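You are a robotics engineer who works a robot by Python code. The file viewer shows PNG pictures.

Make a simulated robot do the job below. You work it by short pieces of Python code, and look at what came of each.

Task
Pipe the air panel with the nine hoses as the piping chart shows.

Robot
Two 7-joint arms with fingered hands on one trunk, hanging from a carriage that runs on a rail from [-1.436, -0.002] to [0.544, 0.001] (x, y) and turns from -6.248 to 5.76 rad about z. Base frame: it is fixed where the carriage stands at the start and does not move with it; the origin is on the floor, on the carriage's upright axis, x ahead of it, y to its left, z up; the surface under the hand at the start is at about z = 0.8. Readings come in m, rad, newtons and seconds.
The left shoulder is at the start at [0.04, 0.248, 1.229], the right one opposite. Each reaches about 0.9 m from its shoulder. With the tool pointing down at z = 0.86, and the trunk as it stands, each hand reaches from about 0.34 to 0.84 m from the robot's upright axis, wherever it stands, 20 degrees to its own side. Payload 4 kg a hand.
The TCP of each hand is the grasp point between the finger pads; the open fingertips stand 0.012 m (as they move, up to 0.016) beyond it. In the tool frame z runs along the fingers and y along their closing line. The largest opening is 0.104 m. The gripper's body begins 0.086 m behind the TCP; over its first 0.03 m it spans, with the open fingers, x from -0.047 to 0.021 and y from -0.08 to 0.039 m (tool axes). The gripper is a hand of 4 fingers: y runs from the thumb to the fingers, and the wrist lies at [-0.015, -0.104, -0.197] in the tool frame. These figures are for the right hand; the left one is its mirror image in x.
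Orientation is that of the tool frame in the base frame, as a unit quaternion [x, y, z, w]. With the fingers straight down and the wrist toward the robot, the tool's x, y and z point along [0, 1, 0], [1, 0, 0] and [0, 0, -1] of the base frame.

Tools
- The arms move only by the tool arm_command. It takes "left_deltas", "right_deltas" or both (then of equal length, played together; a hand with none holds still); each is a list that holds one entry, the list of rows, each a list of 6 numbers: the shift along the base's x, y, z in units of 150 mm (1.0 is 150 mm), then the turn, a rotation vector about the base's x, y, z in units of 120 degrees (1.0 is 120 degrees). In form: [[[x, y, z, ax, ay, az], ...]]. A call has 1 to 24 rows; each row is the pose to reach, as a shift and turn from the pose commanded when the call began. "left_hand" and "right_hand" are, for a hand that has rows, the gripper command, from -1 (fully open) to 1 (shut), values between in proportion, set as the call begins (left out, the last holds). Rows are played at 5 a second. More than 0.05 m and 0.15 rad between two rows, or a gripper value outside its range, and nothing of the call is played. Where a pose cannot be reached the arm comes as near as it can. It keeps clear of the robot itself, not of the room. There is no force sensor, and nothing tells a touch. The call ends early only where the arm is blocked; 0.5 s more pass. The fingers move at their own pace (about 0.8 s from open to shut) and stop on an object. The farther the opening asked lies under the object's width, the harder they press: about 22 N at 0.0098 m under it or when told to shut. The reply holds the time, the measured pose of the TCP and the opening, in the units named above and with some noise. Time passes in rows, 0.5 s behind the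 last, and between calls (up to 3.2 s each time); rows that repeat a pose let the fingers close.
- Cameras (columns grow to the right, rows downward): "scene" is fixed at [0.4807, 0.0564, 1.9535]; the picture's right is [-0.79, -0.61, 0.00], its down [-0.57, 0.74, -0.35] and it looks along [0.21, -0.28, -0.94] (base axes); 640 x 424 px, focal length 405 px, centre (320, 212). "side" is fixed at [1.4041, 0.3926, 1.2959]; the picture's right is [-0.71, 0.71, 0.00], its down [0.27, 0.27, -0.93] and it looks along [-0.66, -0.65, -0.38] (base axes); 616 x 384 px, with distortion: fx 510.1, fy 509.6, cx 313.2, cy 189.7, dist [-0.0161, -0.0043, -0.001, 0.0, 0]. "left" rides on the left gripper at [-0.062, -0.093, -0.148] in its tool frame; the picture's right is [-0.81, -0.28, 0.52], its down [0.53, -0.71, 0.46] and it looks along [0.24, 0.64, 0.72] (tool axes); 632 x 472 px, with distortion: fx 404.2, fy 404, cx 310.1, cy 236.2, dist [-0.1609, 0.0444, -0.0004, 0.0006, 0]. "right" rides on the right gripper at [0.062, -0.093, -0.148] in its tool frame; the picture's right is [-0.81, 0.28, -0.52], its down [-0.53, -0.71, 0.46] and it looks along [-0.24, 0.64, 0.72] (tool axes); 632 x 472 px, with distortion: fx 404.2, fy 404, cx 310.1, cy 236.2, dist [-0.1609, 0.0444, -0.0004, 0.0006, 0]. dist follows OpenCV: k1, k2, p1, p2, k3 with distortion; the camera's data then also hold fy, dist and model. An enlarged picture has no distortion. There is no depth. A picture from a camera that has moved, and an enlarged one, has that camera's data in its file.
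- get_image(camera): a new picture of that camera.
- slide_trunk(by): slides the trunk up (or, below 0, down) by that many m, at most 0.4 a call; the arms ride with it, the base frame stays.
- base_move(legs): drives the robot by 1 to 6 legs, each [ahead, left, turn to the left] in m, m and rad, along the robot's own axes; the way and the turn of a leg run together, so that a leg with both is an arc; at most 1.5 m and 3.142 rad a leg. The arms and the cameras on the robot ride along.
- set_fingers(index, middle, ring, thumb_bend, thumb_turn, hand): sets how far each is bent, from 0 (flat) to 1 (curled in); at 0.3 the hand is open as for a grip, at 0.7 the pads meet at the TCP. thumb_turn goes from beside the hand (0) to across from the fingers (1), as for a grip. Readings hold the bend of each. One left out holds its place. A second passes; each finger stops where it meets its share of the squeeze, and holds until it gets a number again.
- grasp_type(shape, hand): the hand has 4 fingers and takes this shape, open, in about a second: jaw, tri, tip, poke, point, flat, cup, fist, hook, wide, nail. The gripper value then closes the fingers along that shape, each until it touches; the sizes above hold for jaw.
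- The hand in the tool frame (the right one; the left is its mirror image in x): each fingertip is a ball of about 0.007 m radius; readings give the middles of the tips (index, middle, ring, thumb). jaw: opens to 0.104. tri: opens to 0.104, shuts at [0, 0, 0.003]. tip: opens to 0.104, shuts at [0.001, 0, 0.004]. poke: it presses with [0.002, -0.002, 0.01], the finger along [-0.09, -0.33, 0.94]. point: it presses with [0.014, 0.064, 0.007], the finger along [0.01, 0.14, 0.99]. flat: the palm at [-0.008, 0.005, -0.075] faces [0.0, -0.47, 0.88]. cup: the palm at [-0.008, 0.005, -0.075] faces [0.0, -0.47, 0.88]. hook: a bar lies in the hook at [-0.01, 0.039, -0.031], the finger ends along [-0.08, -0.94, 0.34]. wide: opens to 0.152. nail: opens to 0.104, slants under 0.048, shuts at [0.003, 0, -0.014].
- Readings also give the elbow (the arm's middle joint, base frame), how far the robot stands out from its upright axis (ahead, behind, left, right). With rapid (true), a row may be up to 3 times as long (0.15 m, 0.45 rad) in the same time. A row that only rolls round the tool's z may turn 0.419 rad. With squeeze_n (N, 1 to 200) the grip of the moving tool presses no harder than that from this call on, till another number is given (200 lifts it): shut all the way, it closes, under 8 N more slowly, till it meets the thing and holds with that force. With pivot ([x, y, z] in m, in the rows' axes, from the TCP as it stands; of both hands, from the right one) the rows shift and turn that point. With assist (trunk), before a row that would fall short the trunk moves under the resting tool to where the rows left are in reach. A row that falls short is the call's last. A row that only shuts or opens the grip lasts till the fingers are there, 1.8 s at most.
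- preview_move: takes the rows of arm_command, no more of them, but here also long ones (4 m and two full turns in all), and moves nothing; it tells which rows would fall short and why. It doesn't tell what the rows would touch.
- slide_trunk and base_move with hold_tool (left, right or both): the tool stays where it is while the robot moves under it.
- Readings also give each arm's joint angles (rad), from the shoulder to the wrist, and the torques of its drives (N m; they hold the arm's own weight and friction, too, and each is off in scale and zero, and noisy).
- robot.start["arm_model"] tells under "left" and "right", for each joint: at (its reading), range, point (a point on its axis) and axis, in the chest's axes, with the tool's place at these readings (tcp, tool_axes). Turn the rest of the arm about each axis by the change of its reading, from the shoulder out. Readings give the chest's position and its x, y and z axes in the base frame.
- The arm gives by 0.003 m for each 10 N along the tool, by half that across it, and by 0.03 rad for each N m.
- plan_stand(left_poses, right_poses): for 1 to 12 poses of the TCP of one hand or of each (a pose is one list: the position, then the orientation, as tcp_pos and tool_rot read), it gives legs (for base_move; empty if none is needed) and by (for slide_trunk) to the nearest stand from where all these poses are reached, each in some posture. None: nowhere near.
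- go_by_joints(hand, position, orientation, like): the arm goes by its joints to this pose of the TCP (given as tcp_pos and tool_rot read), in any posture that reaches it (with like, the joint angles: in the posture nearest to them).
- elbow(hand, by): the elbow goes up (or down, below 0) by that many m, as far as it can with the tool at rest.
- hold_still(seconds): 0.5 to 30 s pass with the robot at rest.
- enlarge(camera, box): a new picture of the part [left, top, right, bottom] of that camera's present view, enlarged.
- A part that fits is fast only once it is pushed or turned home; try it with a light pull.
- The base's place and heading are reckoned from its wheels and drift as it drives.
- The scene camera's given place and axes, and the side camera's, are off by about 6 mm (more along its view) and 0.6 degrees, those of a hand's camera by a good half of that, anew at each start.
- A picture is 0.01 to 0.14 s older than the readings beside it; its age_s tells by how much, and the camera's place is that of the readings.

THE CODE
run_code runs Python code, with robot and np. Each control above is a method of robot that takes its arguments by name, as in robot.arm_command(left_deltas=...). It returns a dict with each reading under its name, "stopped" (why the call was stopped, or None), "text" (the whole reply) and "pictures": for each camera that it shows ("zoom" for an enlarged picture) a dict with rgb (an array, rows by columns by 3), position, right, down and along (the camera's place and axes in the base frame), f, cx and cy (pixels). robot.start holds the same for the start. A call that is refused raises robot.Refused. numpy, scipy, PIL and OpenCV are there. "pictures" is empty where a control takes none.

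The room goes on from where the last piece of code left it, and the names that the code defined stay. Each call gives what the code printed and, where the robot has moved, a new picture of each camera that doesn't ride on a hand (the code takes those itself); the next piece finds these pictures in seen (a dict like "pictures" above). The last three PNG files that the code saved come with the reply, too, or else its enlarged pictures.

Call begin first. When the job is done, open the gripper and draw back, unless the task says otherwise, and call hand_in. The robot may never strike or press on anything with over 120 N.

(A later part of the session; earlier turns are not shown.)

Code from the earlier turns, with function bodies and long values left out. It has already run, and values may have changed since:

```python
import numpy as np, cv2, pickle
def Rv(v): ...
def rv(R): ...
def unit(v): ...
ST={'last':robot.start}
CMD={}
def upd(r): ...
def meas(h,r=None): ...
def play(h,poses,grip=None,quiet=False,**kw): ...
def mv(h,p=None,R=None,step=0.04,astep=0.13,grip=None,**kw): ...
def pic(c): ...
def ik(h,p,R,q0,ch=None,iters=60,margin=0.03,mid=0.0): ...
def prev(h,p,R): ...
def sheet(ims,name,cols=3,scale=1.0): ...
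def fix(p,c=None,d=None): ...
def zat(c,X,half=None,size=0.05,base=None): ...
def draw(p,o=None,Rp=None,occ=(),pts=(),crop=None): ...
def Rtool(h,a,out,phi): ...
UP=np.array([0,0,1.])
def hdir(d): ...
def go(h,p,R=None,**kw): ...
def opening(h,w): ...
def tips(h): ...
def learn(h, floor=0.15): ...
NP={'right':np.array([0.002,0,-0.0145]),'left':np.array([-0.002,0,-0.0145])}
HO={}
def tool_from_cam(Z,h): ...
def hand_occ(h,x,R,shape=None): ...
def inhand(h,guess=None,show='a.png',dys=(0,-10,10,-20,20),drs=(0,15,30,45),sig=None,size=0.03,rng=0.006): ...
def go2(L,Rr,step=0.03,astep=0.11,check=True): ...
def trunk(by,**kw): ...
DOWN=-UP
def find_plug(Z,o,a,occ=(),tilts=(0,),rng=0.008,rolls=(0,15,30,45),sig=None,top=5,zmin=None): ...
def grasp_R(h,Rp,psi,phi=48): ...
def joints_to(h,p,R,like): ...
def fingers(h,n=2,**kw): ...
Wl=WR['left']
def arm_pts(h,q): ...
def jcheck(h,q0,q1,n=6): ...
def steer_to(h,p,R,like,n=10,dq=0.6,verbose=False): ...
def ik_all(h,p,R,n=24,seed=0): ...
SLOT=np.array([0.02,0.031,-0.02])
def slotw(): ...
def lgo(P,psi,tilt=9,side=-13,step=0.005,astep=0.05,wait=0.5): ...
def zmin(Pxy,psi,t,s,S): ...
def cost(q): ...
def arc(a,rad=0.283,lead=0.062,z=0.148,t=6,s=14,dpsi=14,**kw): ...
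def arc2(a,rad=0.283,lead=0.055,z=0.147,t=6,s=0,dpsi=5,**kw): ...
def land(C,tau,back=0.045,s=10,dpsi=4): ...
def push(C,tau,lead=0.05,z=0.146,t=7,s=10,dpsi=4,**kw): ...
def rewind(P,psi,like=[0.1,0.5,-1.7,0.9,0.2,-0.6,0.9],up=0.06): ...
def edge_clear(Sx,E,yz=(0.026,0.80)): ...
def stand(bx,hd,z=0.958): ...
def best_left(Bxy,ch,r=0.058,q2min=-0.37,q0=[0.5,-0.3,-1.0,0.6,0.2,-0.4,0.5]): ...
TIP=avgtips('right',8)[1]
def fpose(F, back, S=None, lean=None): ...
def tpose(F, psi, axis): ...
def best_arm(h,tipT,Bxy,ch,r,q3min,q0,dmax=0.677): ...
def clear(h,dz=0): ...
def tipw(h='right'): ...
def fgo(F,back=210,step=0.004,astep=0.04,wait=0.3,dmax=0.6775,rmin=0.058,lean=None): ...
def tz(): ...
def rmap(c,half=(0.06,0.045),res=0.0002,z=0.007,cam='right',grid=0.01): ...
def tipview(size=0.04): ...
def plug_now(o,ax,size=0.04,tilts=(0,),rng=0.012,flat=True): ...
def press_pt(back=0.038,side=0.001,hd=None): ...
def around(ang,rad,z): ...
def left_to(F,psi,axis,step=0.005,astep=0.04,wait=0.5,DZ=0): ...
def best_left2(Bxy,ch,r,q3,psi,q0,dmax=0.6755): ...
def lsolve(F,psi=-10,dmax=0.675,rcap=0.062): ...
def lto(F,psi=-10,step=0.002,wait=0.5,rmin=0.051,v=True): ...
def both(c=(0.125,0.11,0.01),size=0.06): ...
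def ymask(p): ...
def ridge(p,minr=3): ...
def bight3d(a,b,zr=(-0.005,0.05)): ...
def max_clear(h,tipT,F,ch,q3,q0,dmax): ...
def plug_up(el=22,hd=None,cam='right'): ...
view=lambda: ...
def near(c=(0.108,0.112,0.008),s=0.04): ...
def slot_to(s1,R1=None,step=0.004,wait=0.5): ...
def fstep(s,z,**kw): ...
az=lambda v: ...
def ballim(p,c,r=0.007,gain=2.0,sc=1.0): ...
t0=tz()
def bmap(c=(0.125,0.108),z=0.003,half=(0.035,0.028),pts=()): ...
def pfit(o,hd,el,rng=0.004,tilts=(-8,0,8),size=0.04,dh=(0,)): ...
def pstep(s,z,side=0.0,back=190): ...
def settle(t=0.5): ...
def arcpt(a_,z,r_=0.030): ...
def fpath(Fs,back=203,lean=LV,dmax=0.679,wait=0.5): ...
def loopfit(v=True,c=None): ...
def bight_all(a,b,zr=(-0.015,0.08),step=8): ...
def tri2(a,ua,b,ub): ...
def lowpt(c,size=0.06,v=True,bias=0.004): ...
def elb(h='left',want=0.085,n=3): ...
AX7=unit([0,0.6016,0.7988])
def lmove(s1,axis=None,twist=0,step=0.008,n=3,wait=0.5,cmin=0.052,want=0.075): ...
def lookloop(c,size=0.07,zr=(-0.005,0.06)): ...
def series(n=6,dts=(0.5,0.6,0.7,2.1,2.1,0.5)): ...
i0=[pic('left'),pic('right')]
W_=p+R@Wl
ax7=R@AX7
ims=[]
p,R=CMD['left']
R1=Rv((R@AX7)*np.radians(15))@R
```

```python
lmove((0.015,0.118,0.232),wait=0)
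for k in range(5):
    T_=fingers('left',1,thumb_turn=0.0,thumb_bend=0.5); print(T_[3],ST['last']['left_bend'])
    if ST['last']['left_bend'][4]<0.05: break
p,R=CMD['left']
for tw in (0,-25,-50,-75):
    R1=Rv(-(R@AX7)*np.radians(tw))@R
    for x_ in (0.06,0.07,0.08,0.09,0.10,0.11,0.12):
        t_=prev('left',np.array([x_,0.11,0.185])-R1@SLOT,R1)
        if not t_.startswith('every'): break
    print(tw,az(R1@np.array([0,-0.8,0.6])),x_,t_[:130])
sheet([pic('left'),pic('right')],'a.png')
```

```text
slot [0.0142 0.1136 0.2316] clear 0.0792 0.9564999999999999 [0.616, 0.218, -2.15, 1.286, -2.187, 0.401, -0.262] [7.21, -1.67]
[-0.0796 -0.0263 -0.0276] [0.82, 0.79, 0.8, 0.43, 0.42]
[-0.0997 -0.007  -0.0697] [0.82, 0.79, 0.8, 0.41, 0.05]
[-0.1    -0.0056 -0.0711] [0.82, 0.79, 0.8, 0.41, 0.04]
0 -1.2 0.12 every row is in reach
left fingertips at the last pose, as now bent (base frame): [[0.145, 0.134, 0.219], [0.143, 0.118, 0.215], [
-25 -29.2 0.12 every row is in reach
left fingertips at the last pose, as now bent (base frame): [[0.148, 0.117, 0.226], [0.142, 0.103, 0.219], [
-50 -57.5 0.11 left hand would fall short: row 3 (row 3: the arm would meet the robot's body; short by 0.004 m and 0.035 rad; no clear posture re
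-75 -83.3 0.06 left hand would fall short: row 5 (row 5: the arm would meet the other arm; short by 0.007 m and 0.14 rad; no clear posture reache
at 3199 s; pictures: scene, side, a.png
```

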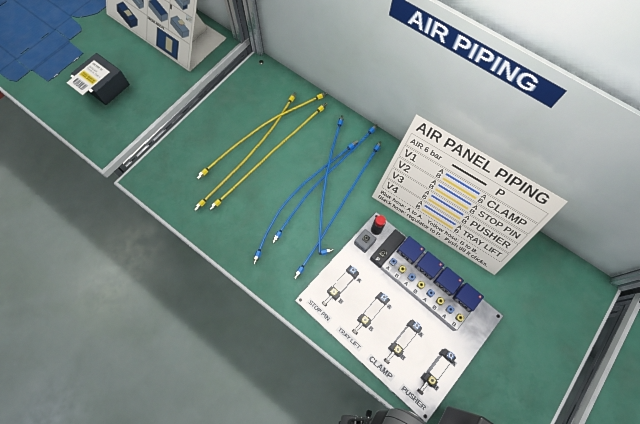

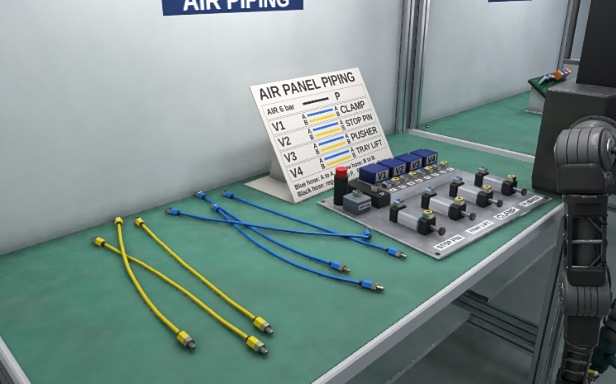

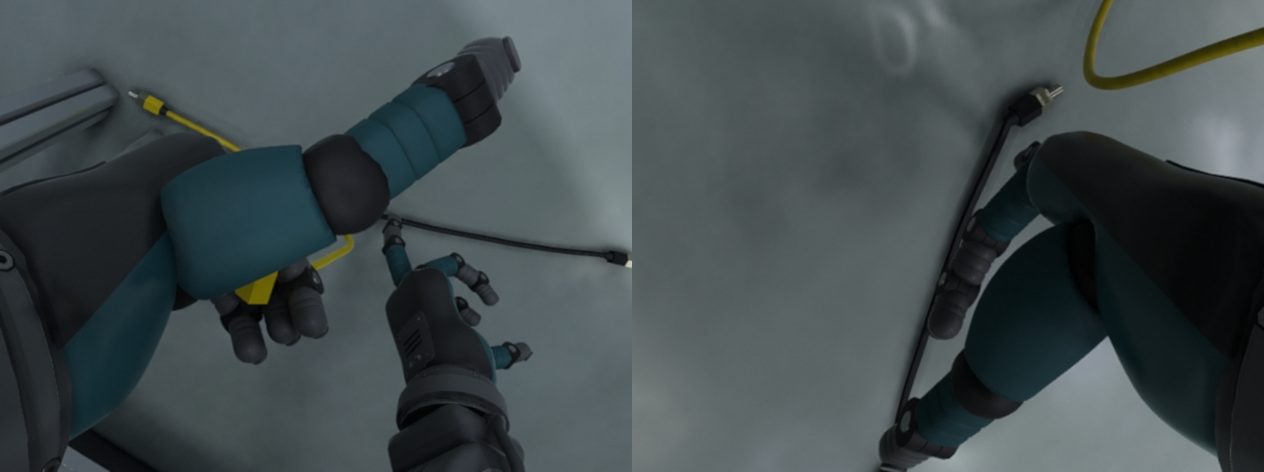

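```python
QLOW={'left':list(ST['last']['left_joint angles']),'right':list(ST['last']['right_joint angles'])}; print(QLOW,ST['last']['robot x, y, heading'])
F0=CMD['right'][0]+CMD['right'][1]@TIP
fpath([F0+[0.01,0.015,0.012],F0+[0.03,0.04,0.025],F0+[0.05,0.07,0.04]])
lmove((0.0,0.17,0.245),step=0.015,wait=0)
for k in range(8):
    trunk(0.038); print(round(tz(),4),ST['last']['stopped'],ST['last']['left_elbow'],ST['last']['right_elbow'],ST['last']['left_joint torques'][0],ST['last']['right_joint torques'][0])
    if ST['last']['stopped']: break
sheet([pic('left'),pic('right')],'a.png')
```

```text
{'left': [0.618, 0.218, -2.15, 1.285, -2.185, 0.401, -0.264], 'right': [0.257, 0.209, -2.011, 0.656, 0.239, -0.496, -0.131]} [-0.0073, -0.0022, 1.642]
[0.1844 0.1926 0.0715] 0.0887 0.9564999999999999 0.997 [6.22, 2.74]
slot [0.0007 0.1657 0.2431] clear 0.0919 0.9564999999999999 [0.724, 0.232, -2.171, 1.285, -1.936, 0.389, -0.454] [8.29, -0.33]
0.9945 None [-0.3252, 0.2193, 0.7424] [0.3376, 0.1764, 0.7097] 8.89 6.01
1.0325 None [-0.3259, 0.2169, 0.7819] [0.3362, 0.1768, 0.7453] 8.89 6.65
1.0705 None [-0.3264, 0.2213, 0.82] [0.3362, 0.1757, 0.7834] 9.48 6.01
1.1085 None [-0.3254, 0.2185, 0.8556] [0.3365, 0.1776, 0.8216] 9.14 5.77
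1.1465 None [-0.3257, 0.2203, 0.896] [0.3355, 0.1772, 0.8587] 9.07 6.06
1.1845 None [-0.3239, 0.2183, 0.9355] [0.3362, 0.1767, 0.8982] 9.03 6.37
1.2225 None [-0.3275, 0.2177, 0.9684] [0.3421, 0.1779, 0.9349] 9.04 6.23
1.2605 None [-0.3284, 0.2209, 1.0095] [0.3379, 0.1777, 0.9733] 9.22 6.0
at 3217 s; pictures: scene, side, a.png
```

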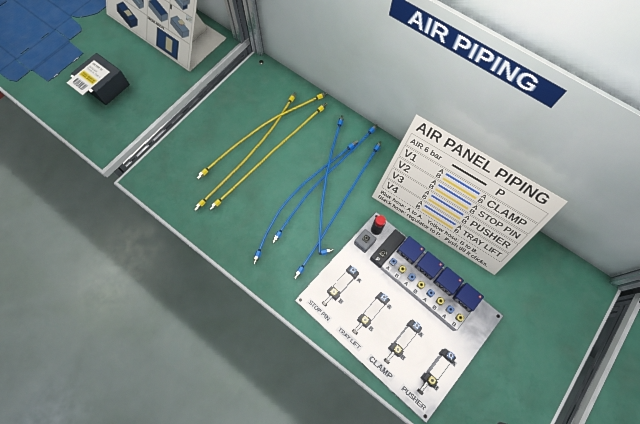

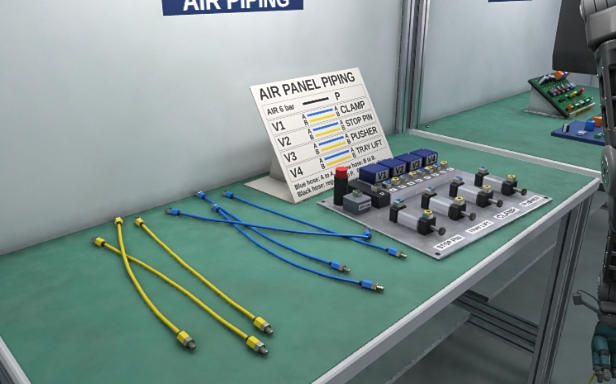

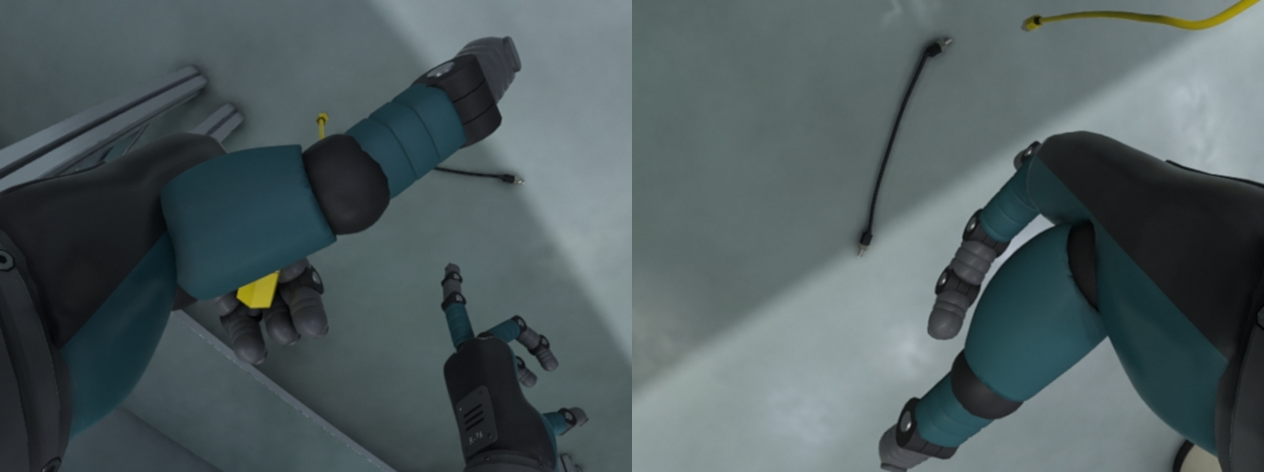

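```python
NT=np.array([0,-AX7[2],AX7[1]])
def Rpalm(azim,el,roll=0):
    A_=hdir(azim)*np.cos(np.radians(el))+UP*np.sin(np.radians(el)); N_=unit(UP-A_*A_[2]); N_=Rv(A_*np.radians(roll))@N_
    return np.c_[A_,N_,np.cross(A_,N_)]@np.c_[AX7,NT,np.cross(AX7,NT)].T
q=np.array(ST['last']['left_joint angles']); print(q)
for azim,el,s_ in ((20,-45,(0.0,0.38,1.12)),(30,-35,(0.0,0.40,1.15)),(20,-55,(0.0,0.36,1.08))):
    R1=Rpalm(azim,el); p1=np.array(s_)-R1@SLOT; q1,e=ik('left',p1,R1,q); print(azim,el,np.round(q1,2),round(e,4),arm_pts('left',q1)); print(prev('left',p1,R1)[:150])
for psi in (4,-20):
  for zz in (0.68,0.72):
    Rg=Rtool('right',UP,hdir(psi),90); print(psi,zz,[(np.round(q_,2).tolist(),arm_pts('right',q_)) for m_,q_ in ik_all('right',np.array([0.0,0.40,zz]),Rg,n=10)[:2]])
```

```text
[ 0.735  0.232 -2.183  1.297 -1.943  0.386 -0.435]
20 -45 [ 1.57  0.81 -1.5   2.31 -1.73  0.86  0.28] 0.0 (array([-0.49,  0.25,  1.26]), array([-0.15,  0.33,  1.28]))
every row is in reach
left fingertips at the last pose, as now bent (base frame): [[-0.002, 0.406, 1.165], [0.006, 0.393, 1.159], [0.007, 0.378, 1.163
30 -35 [ 1.44  0.85 -1.38  2.38 -2.01  0.83  0.55] 0.0002 (array([-0.5 ,  0.24,  1.23]), array([-0.16,  0.31,  1.28]))
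every row is in reach
left fingertips at the last pose, as now bent (base frame): [[-0.013, 0.422, 1.196], [-0.002, 0.411, 1.19], [0.001, 0.395, 1.194
20 -55 [ 1.54  0.72 -1.52  2.31 -1.77  1.03  0.35] 0.0 (array([-0.47,  0.27,  1.25]), array([-0.12,  0.32,  1.26]))
every row is in reach
left fingertips at the last pose, as now bent (base frame): [[0.005, 0.389, 1.123], [0.012, 0.375, 1.116], [0.014, 0.36, 1.122],
4 0.68 [([0.55, 0.38, -1.93, 0.81, -2.07, -1.11, -1.6], (array([0.32, 0.22, 0.99]), array([0.2 , 0.31, 0.67]))), ([0.56, 0.38, -1.96, 0.81, 1.1, 1.12, 1.53], (array([0.31, 0.22, 0.99]), array([0.2 , 0.31, 0.67])))]
4 0.72 [([0.63, 0.52, -1.94, 1.1, 1.12, 1.02, 1.42], (array([0.36, 0.23, 1.01]), array([0.2 , 0.31, 0.71]))), ([0.6, 0.53, -1.89, 1.1, -2.07, -1.0, -1.71], (array([0.36, 0.22, 1.01]), array([0.2 , 0.31, 0.71])))]
-20 0.68 [([0.44, 0.38, -1.85, 0.98, -1.63, -1.19, -2.02], (array([0.32, 0.19, 0.97]), array([0.15, 0.23, 0.67]))), ([0.35, 0.4, -1.68, 0.99, 1.37, 1.11, 1.13], (array([0.32, 0.17, 0.97]), array([0.15, 0.23, 0.67])))]
-20 0.72 [([0.36, 0.52, -1.65, 1.23, 1.41, 1.06, 1.0], (array([0.36, 0.17, 0.98]), array([0.15, 0.23, 0.71]))), ([0.47, 0.51, -1.82, 1.23, -1.6, -1.14, -2.15], (array([0.36, 0.19, 0.99]), array([0.15, 0.23, 0.7 ])))]
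at 3220 s; pictures: scene, side
```

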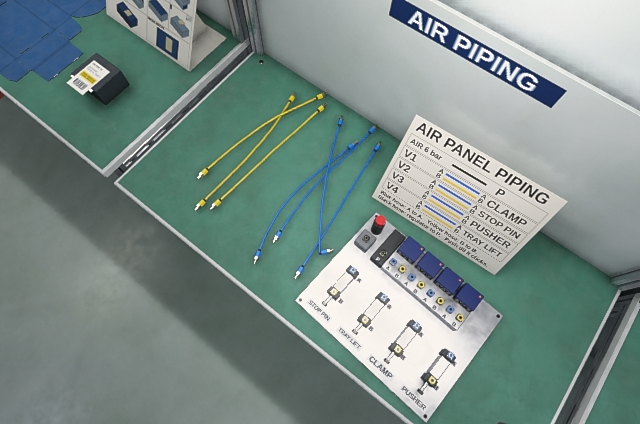

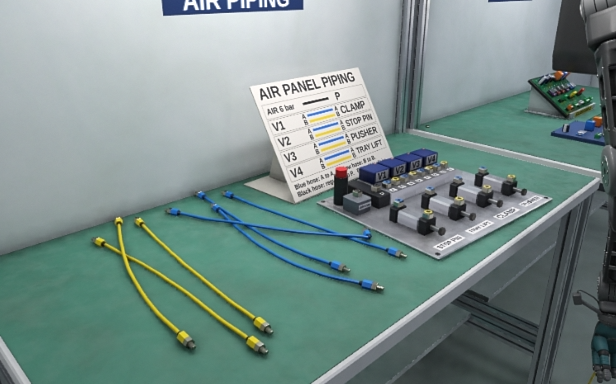

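```python
R1=Rpalm(25,-40); s1=np.array([0.0,0.40,1.14])
p,R=CMD['left']; r=go('left',np.array([0.0,0.33,0.75])-R@SLOT,R,step=0.025); print(r['left_joint angles'],tz())
r=go('left',s1-R1@SLOT,R1,step=0.025,astep=0.06); print(r['left_joint angles'],tz(),r['left_bend'])
r=upd(robot.grasp_type(shape='nail',hand='right')); print(r['right_fingertips'],r['right_bend'])
p,R=CMD['right']; r=go('right',p+[0.05,0.15,0.15],R,step=0.03)
Rg=Rtool('right',UP,hdir(0),90); joints_to('right',np.array([0.14,0.42,0.70]),Rg,[0.6,0.53,-1.89,1.1,-2.07,-1.0,-1.71]); print(ST['last']['right_joint angles'],tz())
settle(2); sheet([pic('left'),pic('right')],'a.png')
```

```text
[1.168, 0.396, -1.97, 1.621, -1.559, 0.747, -0.597] 1.2605
[1.66, 0.833, -1.573, 2.309, -1.78, 0.752, 0.396] 1.2605 [0.82, 0.79, 0.8, 0.41, 0.04]
[[-0.0001, 0.0535, 0.004], [-0.0091, -0.0028, -0.0423], [-0.025, -0.0085, -0.0543], [-0.0001, -0.0589, 0.0016]] [0.32, 0.9, 0.95, 0.34, 0.97]
[0.565, 0.616, -1.927, 0.86, -2.117, -1.227, -1.484] 1.2605
at 3240 s; pictures: scene, side, a.png
```

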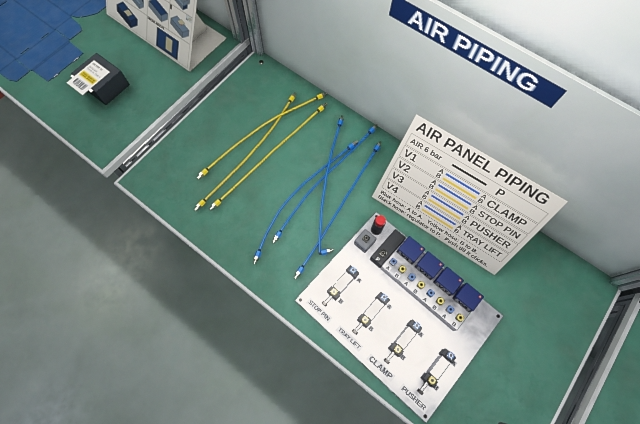

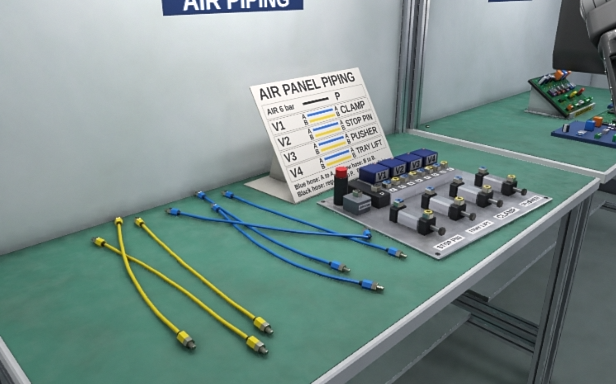

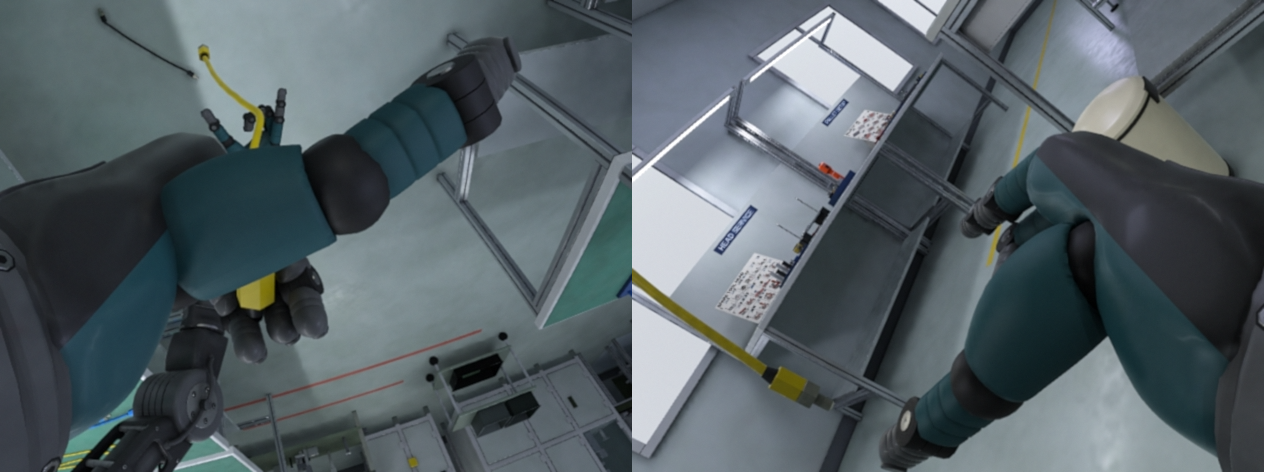

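```python
a=fix(pic('right')); b=fix(pic('left')); X1,X2=tri2(a,(158,385),b,(204,50)); print(X1,X2)
X=(X1+X2)/2; ims=[]
for k in range(3):
    ims.append(zat('right',X,size=0.05)); settle(0.6)
ims.append(zat('left',X,size=0.05))
sheet([draw(i,pts=[X]) for i in ims],'a.png',cols=2)
```

```text
[0.0346 0.3872 0.7336] [0.0358 0.3921 0.7337]
at 3242 s; pictures: scene, side, a.png
```

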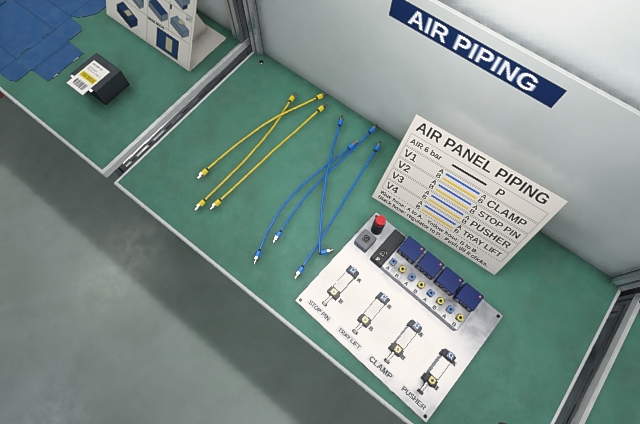

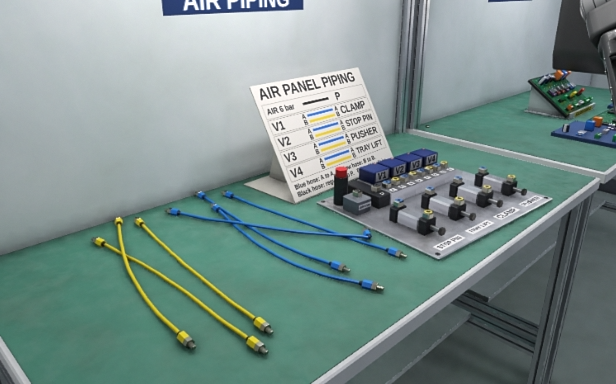

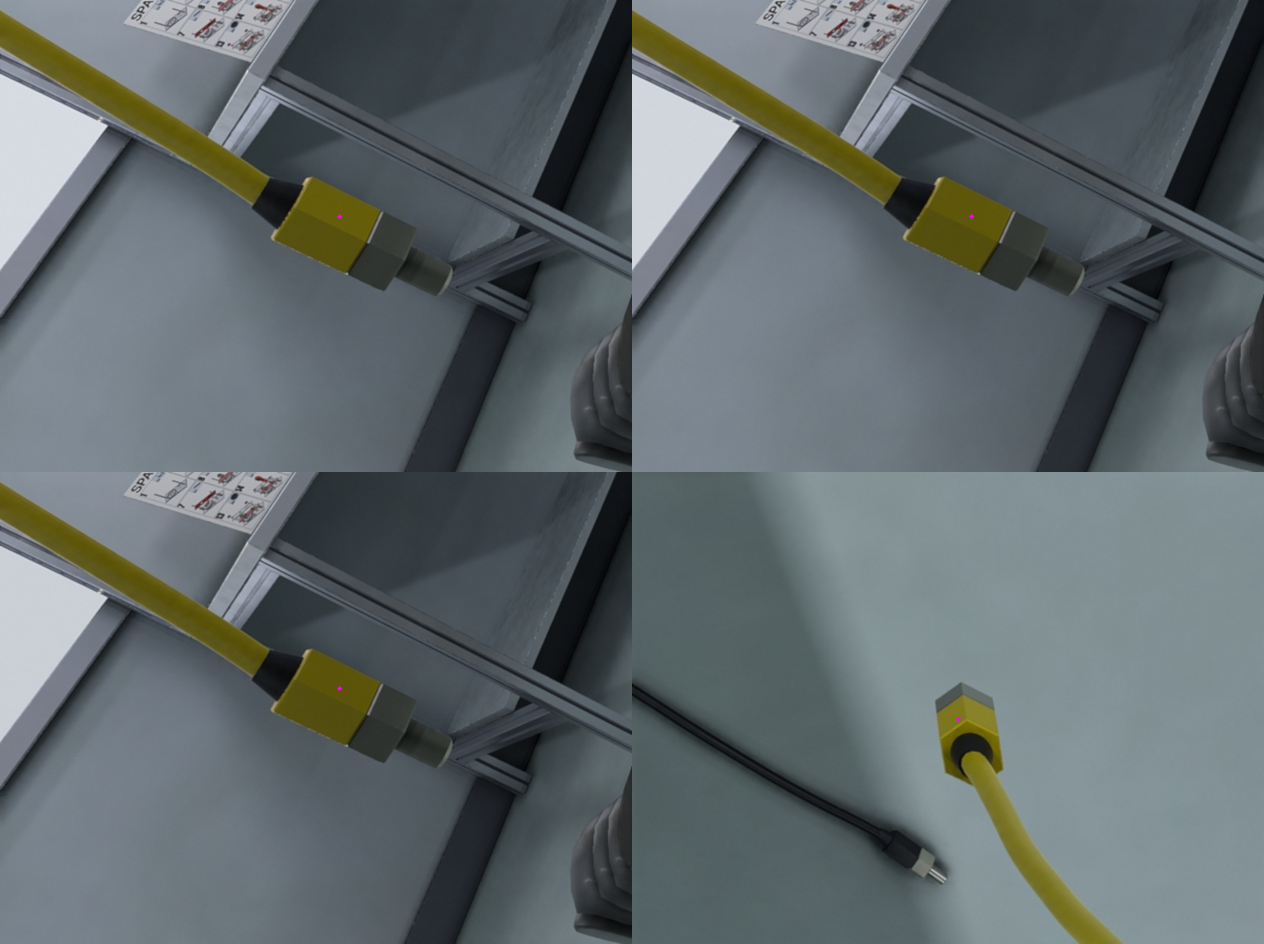

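```python
def air2(o,h='right',other='left',a_=DOWN,rng=0.008):
    Z=zat(h,o-a_*0.01,size=0.04); x,R=tool_from_cam(Z,h); occ=hand_occ(h,x,R)
    o1,Q,s=find_plug(Z,o,a_,occ,tilts=(0,),rng=rng)
    ims=[draw(Z,o1,Q,occ)]; print('mono',np.round(o1,4),np.round(Q[:,2],2),round(s,2),'corner az',az(Q[:,0])%60)
    if other:
        Z2=zat(other,o1-a_*0.01,size=0.04); ims.append(draw(Z2,o1,Q))
    return o1,Q,ims
o1,Q,ims=air2(X+DOWN*0.013)
Rg=grasp_R('right',Q,0,90); Rg=Rtool('right',UP,-Rg[:,2]*[1,1,0],90); print(az(-Rg[:,2]))
c=o1-Q[:,2]*0.016; g=c-Rg@NP['right']
r=go('right',g-Rg[:,2]*0.055,Rg,step=0.02,grip=opening('right',0.04)); learn('right'); settle(1)
o1,Q,i2=air2(o1); sheet(ims+i2,'a.png',cols=2); print(ST['last']['right_opening'],ST['last']['right_fingertips'])
```

```text
mono [0.0371 0.3865 0.7178] [ 0.08 -0.02 -1.  ] 0.78 corner az 49.69999999999999
-10.3
mono [0.0357 0.387  0.7178] [-0.03  0.02 -1.  ] 0.82 corner az 49.80000000000001
0.0424 [[0.0002, 0.0279, -0.0146], [-0.0091, -0.0047, -0.0469], [-0.0257, -0.0072, -0.0562], [0.0007, -0.0283, -0.0142]]
at 3244 s; pictures: scene, side, a.png
```

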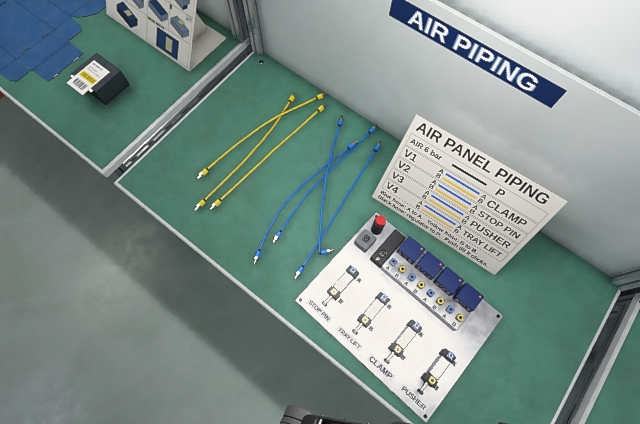

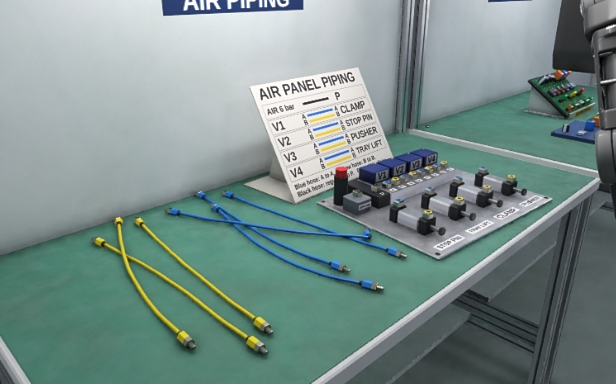

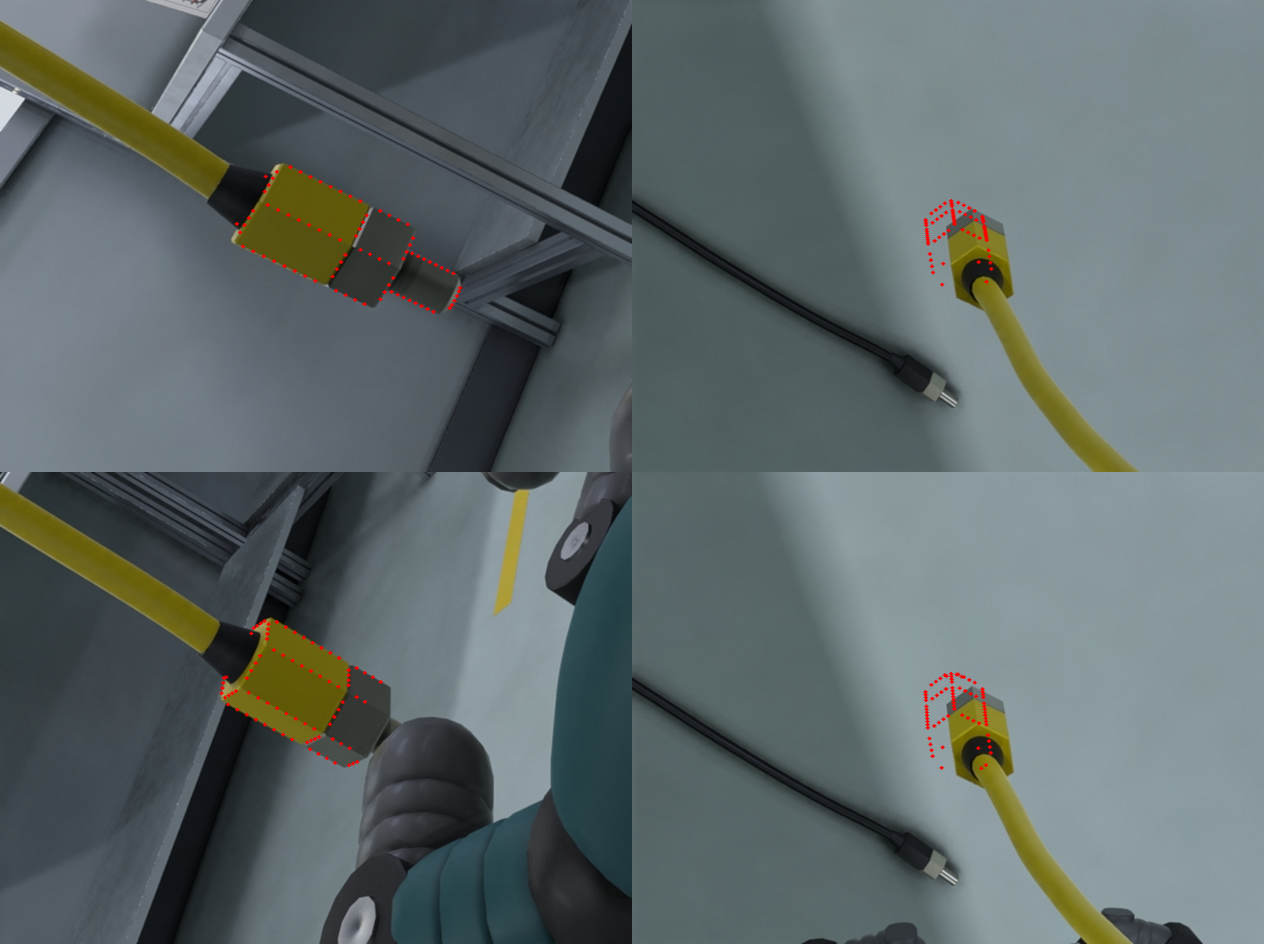

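```python
def rel(h,o,Z=None):
    x,R=meas(h); return R.T@(o-x)
cr=rel('right',o1-Q[:,2]*0.016); print(np.round(cr*1000,1))
x,R=CMD['right']; r=go('right',x+R@(cr-NP['right']),R,step=0.01); settle(1)
x,R=CMD['right']; HO['right']=(NP['right']+R.T@Q[:,2]*0.016,R.T@Q)
im1=inhand('right',None,None,dys=(0,),drs=(0,),rng=0.004)
sheet([im1,zat('left',o1,size=0.04)],'a.png')
```

```text
[ 4.5 -1.  42.9]
right pinch pt [ -2.   -2.6 -13.5] phi -92.0 skew -6.4 roll(30=flat) 40 score 0.95
at 3248 s; pictures: scene, side, a.png
```

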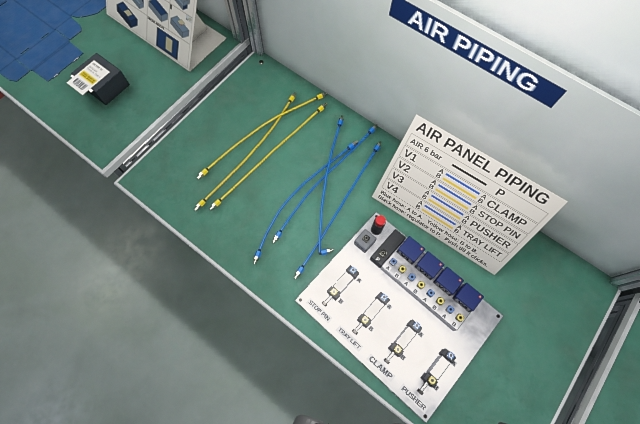

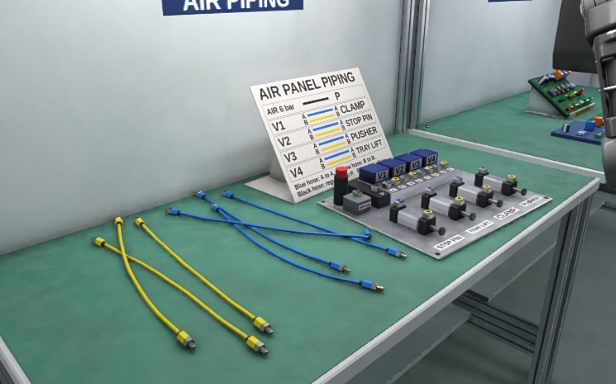

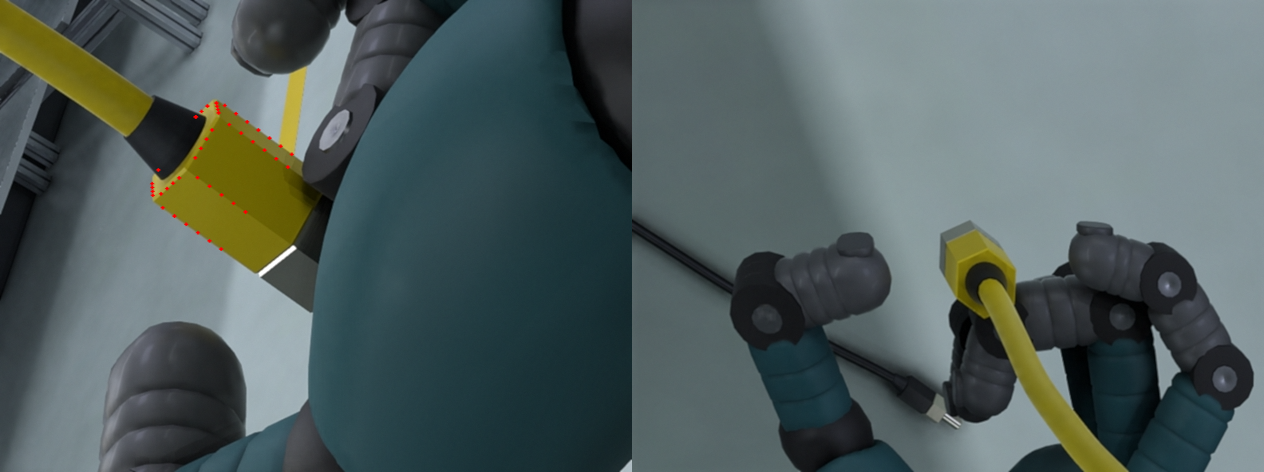

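```python
x,R=CMD['right']; mv('right',x+R@np.array([-0.003,-0.002,0.0]),R,step=0.005); settle(1)
HO['right']=(HO['right'][0]+[0.003,0.002,0],HO['right'][1])
mv('right',grip=opening('right',0.024),squeeze_n=6); mv('right',grip=opening('right',0.018)); mv('right',grip=1.0,squeeze_n=6); settle(); print(ST['last']['right_opening'])
mv('right',grip=1.0,squeeze_n=200); settle(1); print(ST['last']['right_opening'],ST['last']['right_fingertips'])
im1=inhand('right',None,None,dys=(0,-10,10),drs=(0,20,40),rng=0.004)
sheet([im1,zat('left',o1,size=0.04)],'a.png')
```

```text
0.0096
0.0076 [[0.0031, 0.0095, -0.014], [-0.0087, -0.0022, -0.0589], [-0.0244, -0.005, -0.0654], [0.0019, -0.0133, -0.0165]]
right pinch pt [ -0.7  -1.8 -12.9] phi -104.5 skew -7.8 roll(30=flat) 34 score 0.67
at 3255 s; pictures: scene, side, a.png
```

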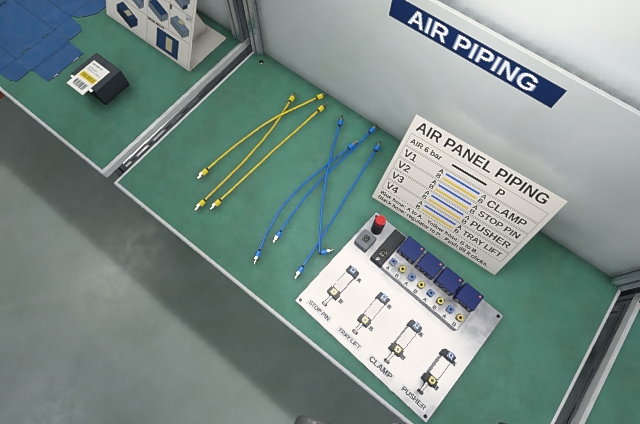

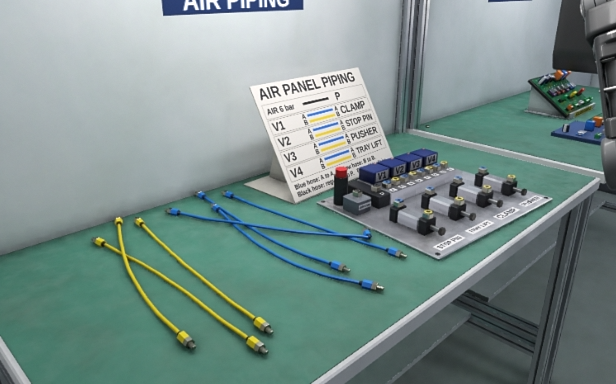

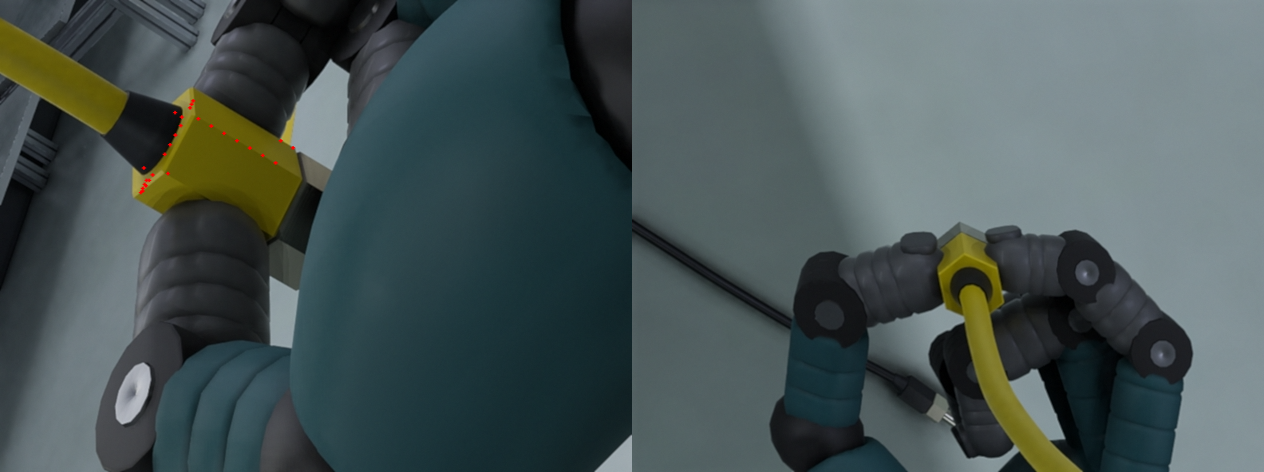

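```python
RL=Rpalm(10,-66); Rdn=Rtool('right',hdir(184),UP,90); print(np.round(Rdn,2))
Rmid=Rv(rv(Rdn@CMD['right'][1].T)*0.5)@CMD['right'][1]
RLm=Rv(rv(RL@CMD['left'][1].T)*0.5)@CMD['left'][1]
r=go2((np.array([-0.03,0.40,1.04])-RLm@SLOT,RLm),((0.20,0.42,0.76),Rmid),step=0.02,astep=0.07); print(r['left_joint angles'],r['right_joint angles'])
r=go2((np.array([-0.05,0.40,0.90])-RL@SLOT,RL),((0.22,0.46,0.90),Rdn),step=0.02,astep=0.07); print(r['left_joint angles'],r['right_joint angles'],tz())
settle(1); sheet([pic('left'),pic('right')],'a.png')
```

```text
[[-1.   -0.07 -0.  ]
 [-0.07  1.   -0.  ]
 [ 0.    0.   -1.  ]]
[1.597, 0.799, -1.721, 2.211, -1.717, 0.815, 0.11] [0.609, 1.234, -1.63, 1.82, -1.407, -0.328, -2.847]
NOT MOVED right hand would fall short: row 1, 2, 3, 4, 5, 6, 7, 8 (row 1: joint 7 at its end (1 is at the shoulder); short by 0.006 m and 0.035 rad; another posture of the arm reaches the last pose; with assist the robot looks for a place from which the rows are in reach)
left fingertips at the last pose, as now bent (base frame): [[-0.032, 0.429, 0.939], [-0.029, 0.414, 0.932], [-0.029, 0.399, 0.938], [-0.096, 0.514, 0.959]]
right fingertips at the last pose, as now bent (base frame): [[0.215, 0.469, 0.914], [0.229, 0.458, 0.959], [0.245, 0.456, 0.965], [0.218, 0.446, 0.916]]
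Traceback (most recent call last):
  File "code346", line 5, in <module>
    r=go2((np.array([-0.05,0.40,0.90])-RL@SLOT,RL),((0.22,0.46,0.90),Rdn),step=0.02,astep=0.07); print(r['left_joint angles'],r['right_joint angles'],tz())
                                                                                                       ~^^^^^^^^^^^^^^^^^^^^^
TypeError: 'NoneType' object is not subscriptable
at 3258 s; pictures: scene, side
```

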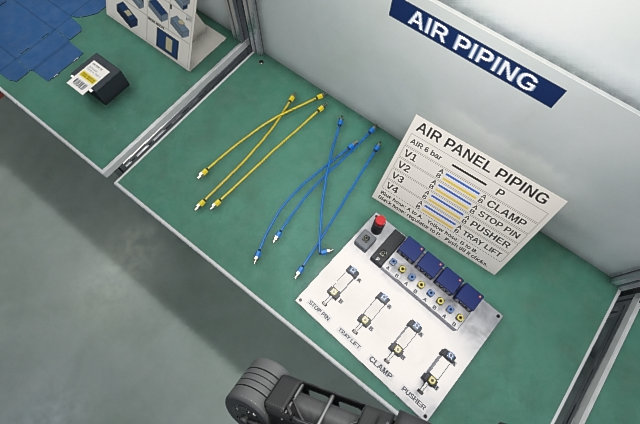

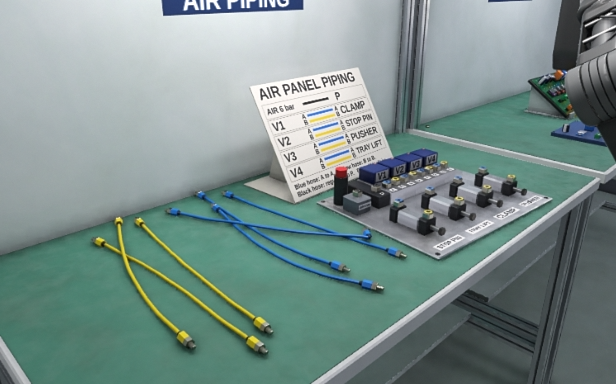

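```python
q=np.array(ST['last']['right_joint angles']); print(q)
for azx in (184,200,215,230):
  for P_ in ((0.22,0.46,0.90),(0.03,0.46,0.98)):
    Rt_=Rtool('right',hdir(azx),UP,90); L_=[q_ for m_,q_ in ik_all('right',np.array(P_),Rt_,n=30) if q_[4]<-1 and q_[6]<-1]
    q1,e=ik('right',np.array(P_),Rt_,q,margin=0.1)
    print(azx,P_,np.round(q1,2),round(e,4),[np.round(q_,2).tolist() for q_ in L_[:1]])
sheet([pic('left'),pic('right')],'a.png')
```

```text
[ 0.609  1.234 -1.63   1.82  -1.407 -0.328 -2.847]
184 (0.22, 0.46, 0.9) [ 1.56  1.26 -2.09  2.27 -2.64  0.97 -1.7 ] 0.0001 [[0.98, 1.3, -1.47, 2.27, -2.64, 1.05, -1.87]]
184 (0.03, 0.46, 0.98) [ 2.2   0.34 -2.42  2.21 -2.19  0.93 -1.05] 0.0002 [[1.22, 0.71, -1.49, 2.21, -2.51, 1.55, -1.66]]
200 (0.22, 0.46, 0.9) [ 1.75  1.29 -2.29  2.24 -2.54  0.71 -2.  ] 0.0001 [[0.65, 1.33, -1.11, 2.24, -2.49, 0.86, -2.29]]
200 (0.03, 0.46, 0.98) [ 2.05  0.57 -2.31  2.22 -2.31  0.89 -1.44] 0.0 [[1.38, 0.8, -1.63, 2.22, -2.42, 1.26, -1.86]]
215 (0.22, 0.46, 0.9) [ 1.91  1.28 -2.46  2.18 -2.31  0.5  -2.4 ] 0.0002 [[0.4, 1.31, -0.81, 2.18, -2.22, 0.77, -2.78]]
215 (0.03, 0.46, 0.98) [ 2.01  0.68 -2.28  2.21 -2.28  0.73 -1.79] 0.0 [[1.27, 0.87, -1.52, 2.21, -2.33, 1.12, -2.22]]
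230 (0.22, 0.46, 0.9) [ 1.92  1.26 -2.47  2.12 -1.98  0.41 -2.9 ] 0.0095 []
230 (0.03, 0.46, 0.98) [ 2.14  0.62 -2.44  2.16 -2.16  0.42 -2.05] 0.0 [[0.9, 0.83, -1.09, 2.16, -2.21, 1.16, -2.74]]
at 3258 s; pictures: a.png
```

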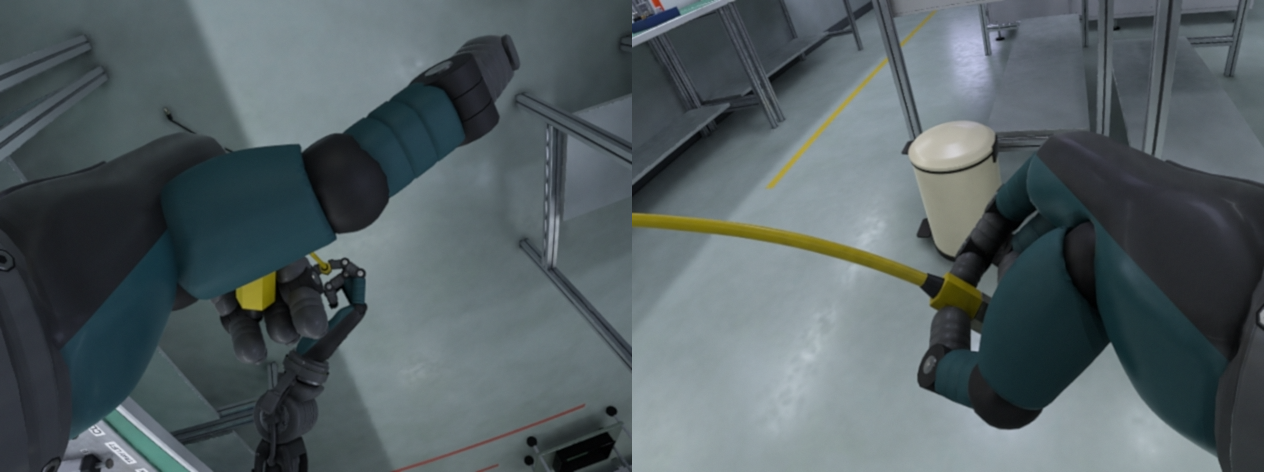

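```python
Rdn=Rtool('right',hdir(195),UP,90); Pr_=np.array([0.20,0.46,0.90])
qt,e=ik('right',Pr_,Rdn,[1.2,1.25,-1.75,2.24,-2.55,0.92,-2.05]); print(np.round(qt,2),e); jcheck('right',q,qt)
r=go('left',np.array([-0.04,0.40,1.0])-RLm@SLOT,RLm,step=0.02)
r=steer_to('right',Pr_,Rdn,qt,dq=0.4,verbose=True); print(ST['last']['right_joint angles'],ST['last']['right_opening'])
r=go('left',np.array([-0.05,0.40,0.90])-RL@SLOT,RL,step=0.02,astep=0.06); print(r['left_joint angles'],tz())
settle(1); sheet([pic('left'),pic('right')],'a.png')
```

```text
[ 1.22  1.28 -1.72  2.26 -2.58  0.91 -1.99] 8.482118518559925e-06
[0.2  0.42 0.76] elb [0.52 0.15 1.15] wr [0.34 0.3  0.88]
[0.16 0.4  0.79] elb [0.52 0.17 1.16] wr [0.32 0.33 0.92]
[0.14 0.39 0.81] elb [0.52 0.17 1.17] wr [0.3  0.35 0.97]
[0.15 0.4  0.83] elb [0.52 0.18 1.19] wr [0.28 0.36 1.01]
[0.17 0.42 0.85] elb [0.53 0.19 1.2 ] wr [0.26 0.37 1.05]
[0.2  0.46 0.9 ] elb [0.53 0.19 1.21] wr [0.24 0.36 1.1 ]
[0.707, 1.248, -1.548, 1.958, -1.733, 0.096, -2.646]
[0.791, 1.264, -1.454, 2.1, -2.112, 0.518, -2.396]
[0.855, 1.274, -1.361, 2.234, -2.51, 0.895, -2.131]
[0.866, 1.276, -1.344, 2.251, -2.58, 0.949, -2.096] 0.0074
[1.452, 0.651, -1.883, 1.993, -1.777, 0.85, -0.096] 1.2605
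at 3268 s; pictures: scene, side, a.png
```

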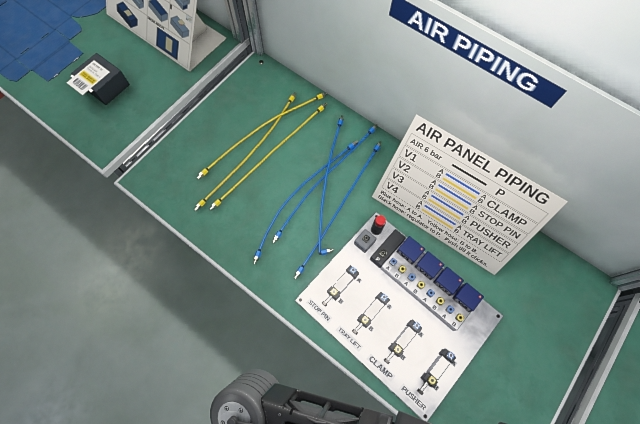

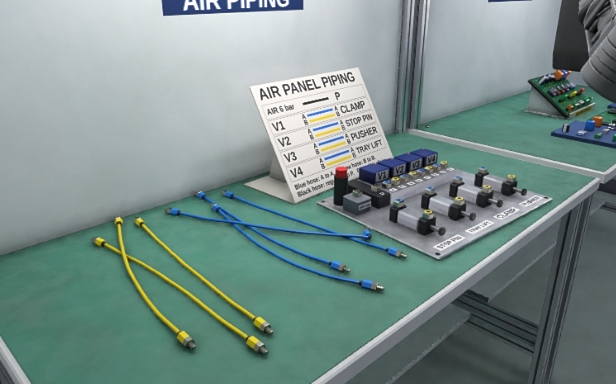

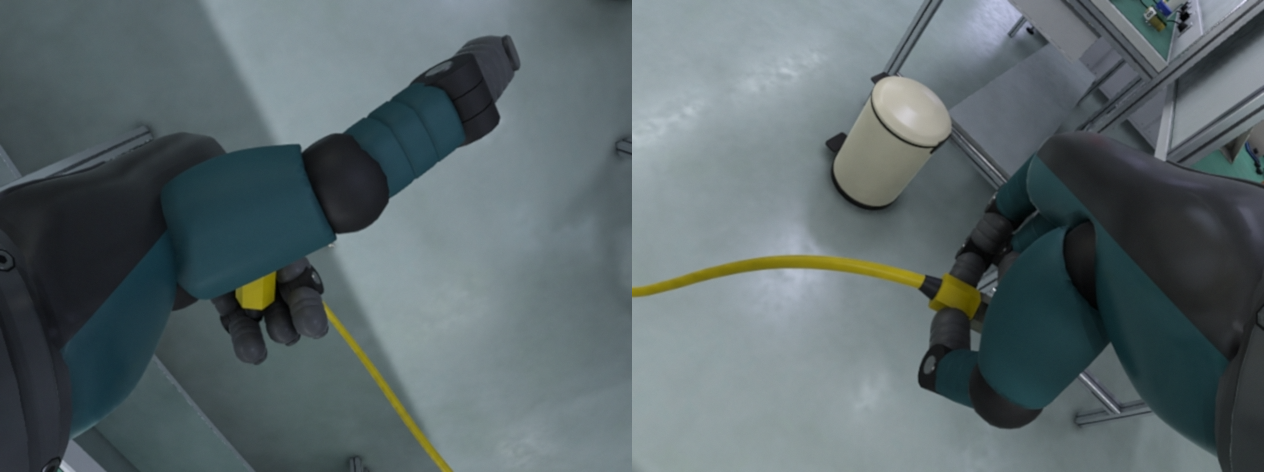

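```python
data=[(0,0.1058,-0.0202),(0.04,0.1015,-0.0136),(0.08,0.0948,-0.0097),(0.12,0.0888,-0.0052),(0.16,0.0834,-0.0029),(0.2,0.0771,0.0005),(0.25,0.0675,0.003),(0.3,0.059,0.004),(0.35,0.0524,0.0037),(0.7,0.007,0.004),(0.75,-0.0013,-0.0043),(0.79,-0.0081,-0.0148),(0.9,-0.0028,-0.0423)]
for d_ in data: print(d_)
print(ST['last']['left_fingertips'])
a=fix(pic('right')); b=fix(pic('left'))
p,R=meas('left'); print(np.round(p,3),np.round(R,2)); print(np.round(meas('right')[0],3))
im=inhand('right',None,None,dys=(0,-10,10),drs=(0,20,40),rng=0.004); sheet([im],'a.png')
```

```text
(0, 0.1058, -0.0202)
(0.04, 0.1015, -0.0136)
(0.08, 0.0948, -0.0097)
(0.12, 0.0888, -0.0052)
(0.16, 0.0834, -0.0029)
(0.2, 0.0771, 0.0005)
(0.25, 0.0675, 0.003)
(0.3, 0.059, 0.004)
(0.35, 0.0524, 0.0037)
(0.7, 0.007, 0.004)
(0.75, -0.0013, -0.0043)
(0.79, -0.0081, -0.0148)
(0.9, -0.0028, -0.0423)
[[-0.0052, -0.0144, -0.0195], [0.0101, -0.0081, -0.0148], [0.0252, -0.0123, -0.0205], [-0.1003, -0.0065, -0.0716]]
[-0.021  0.425  0.92 ] [[ 0.17 -0.48  0.86]
 [-0.98 -0.09  0.15]
 [ 0.01 -0.87 -0.49]]
[0.2  0.46 0.9 ]
right pinch pt [  1.9  -3.4 -14.2] phi -99.5 skew -2.1 roll(30=flat) 25 score 0.73
at 3268 s; pictures: a.png
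```

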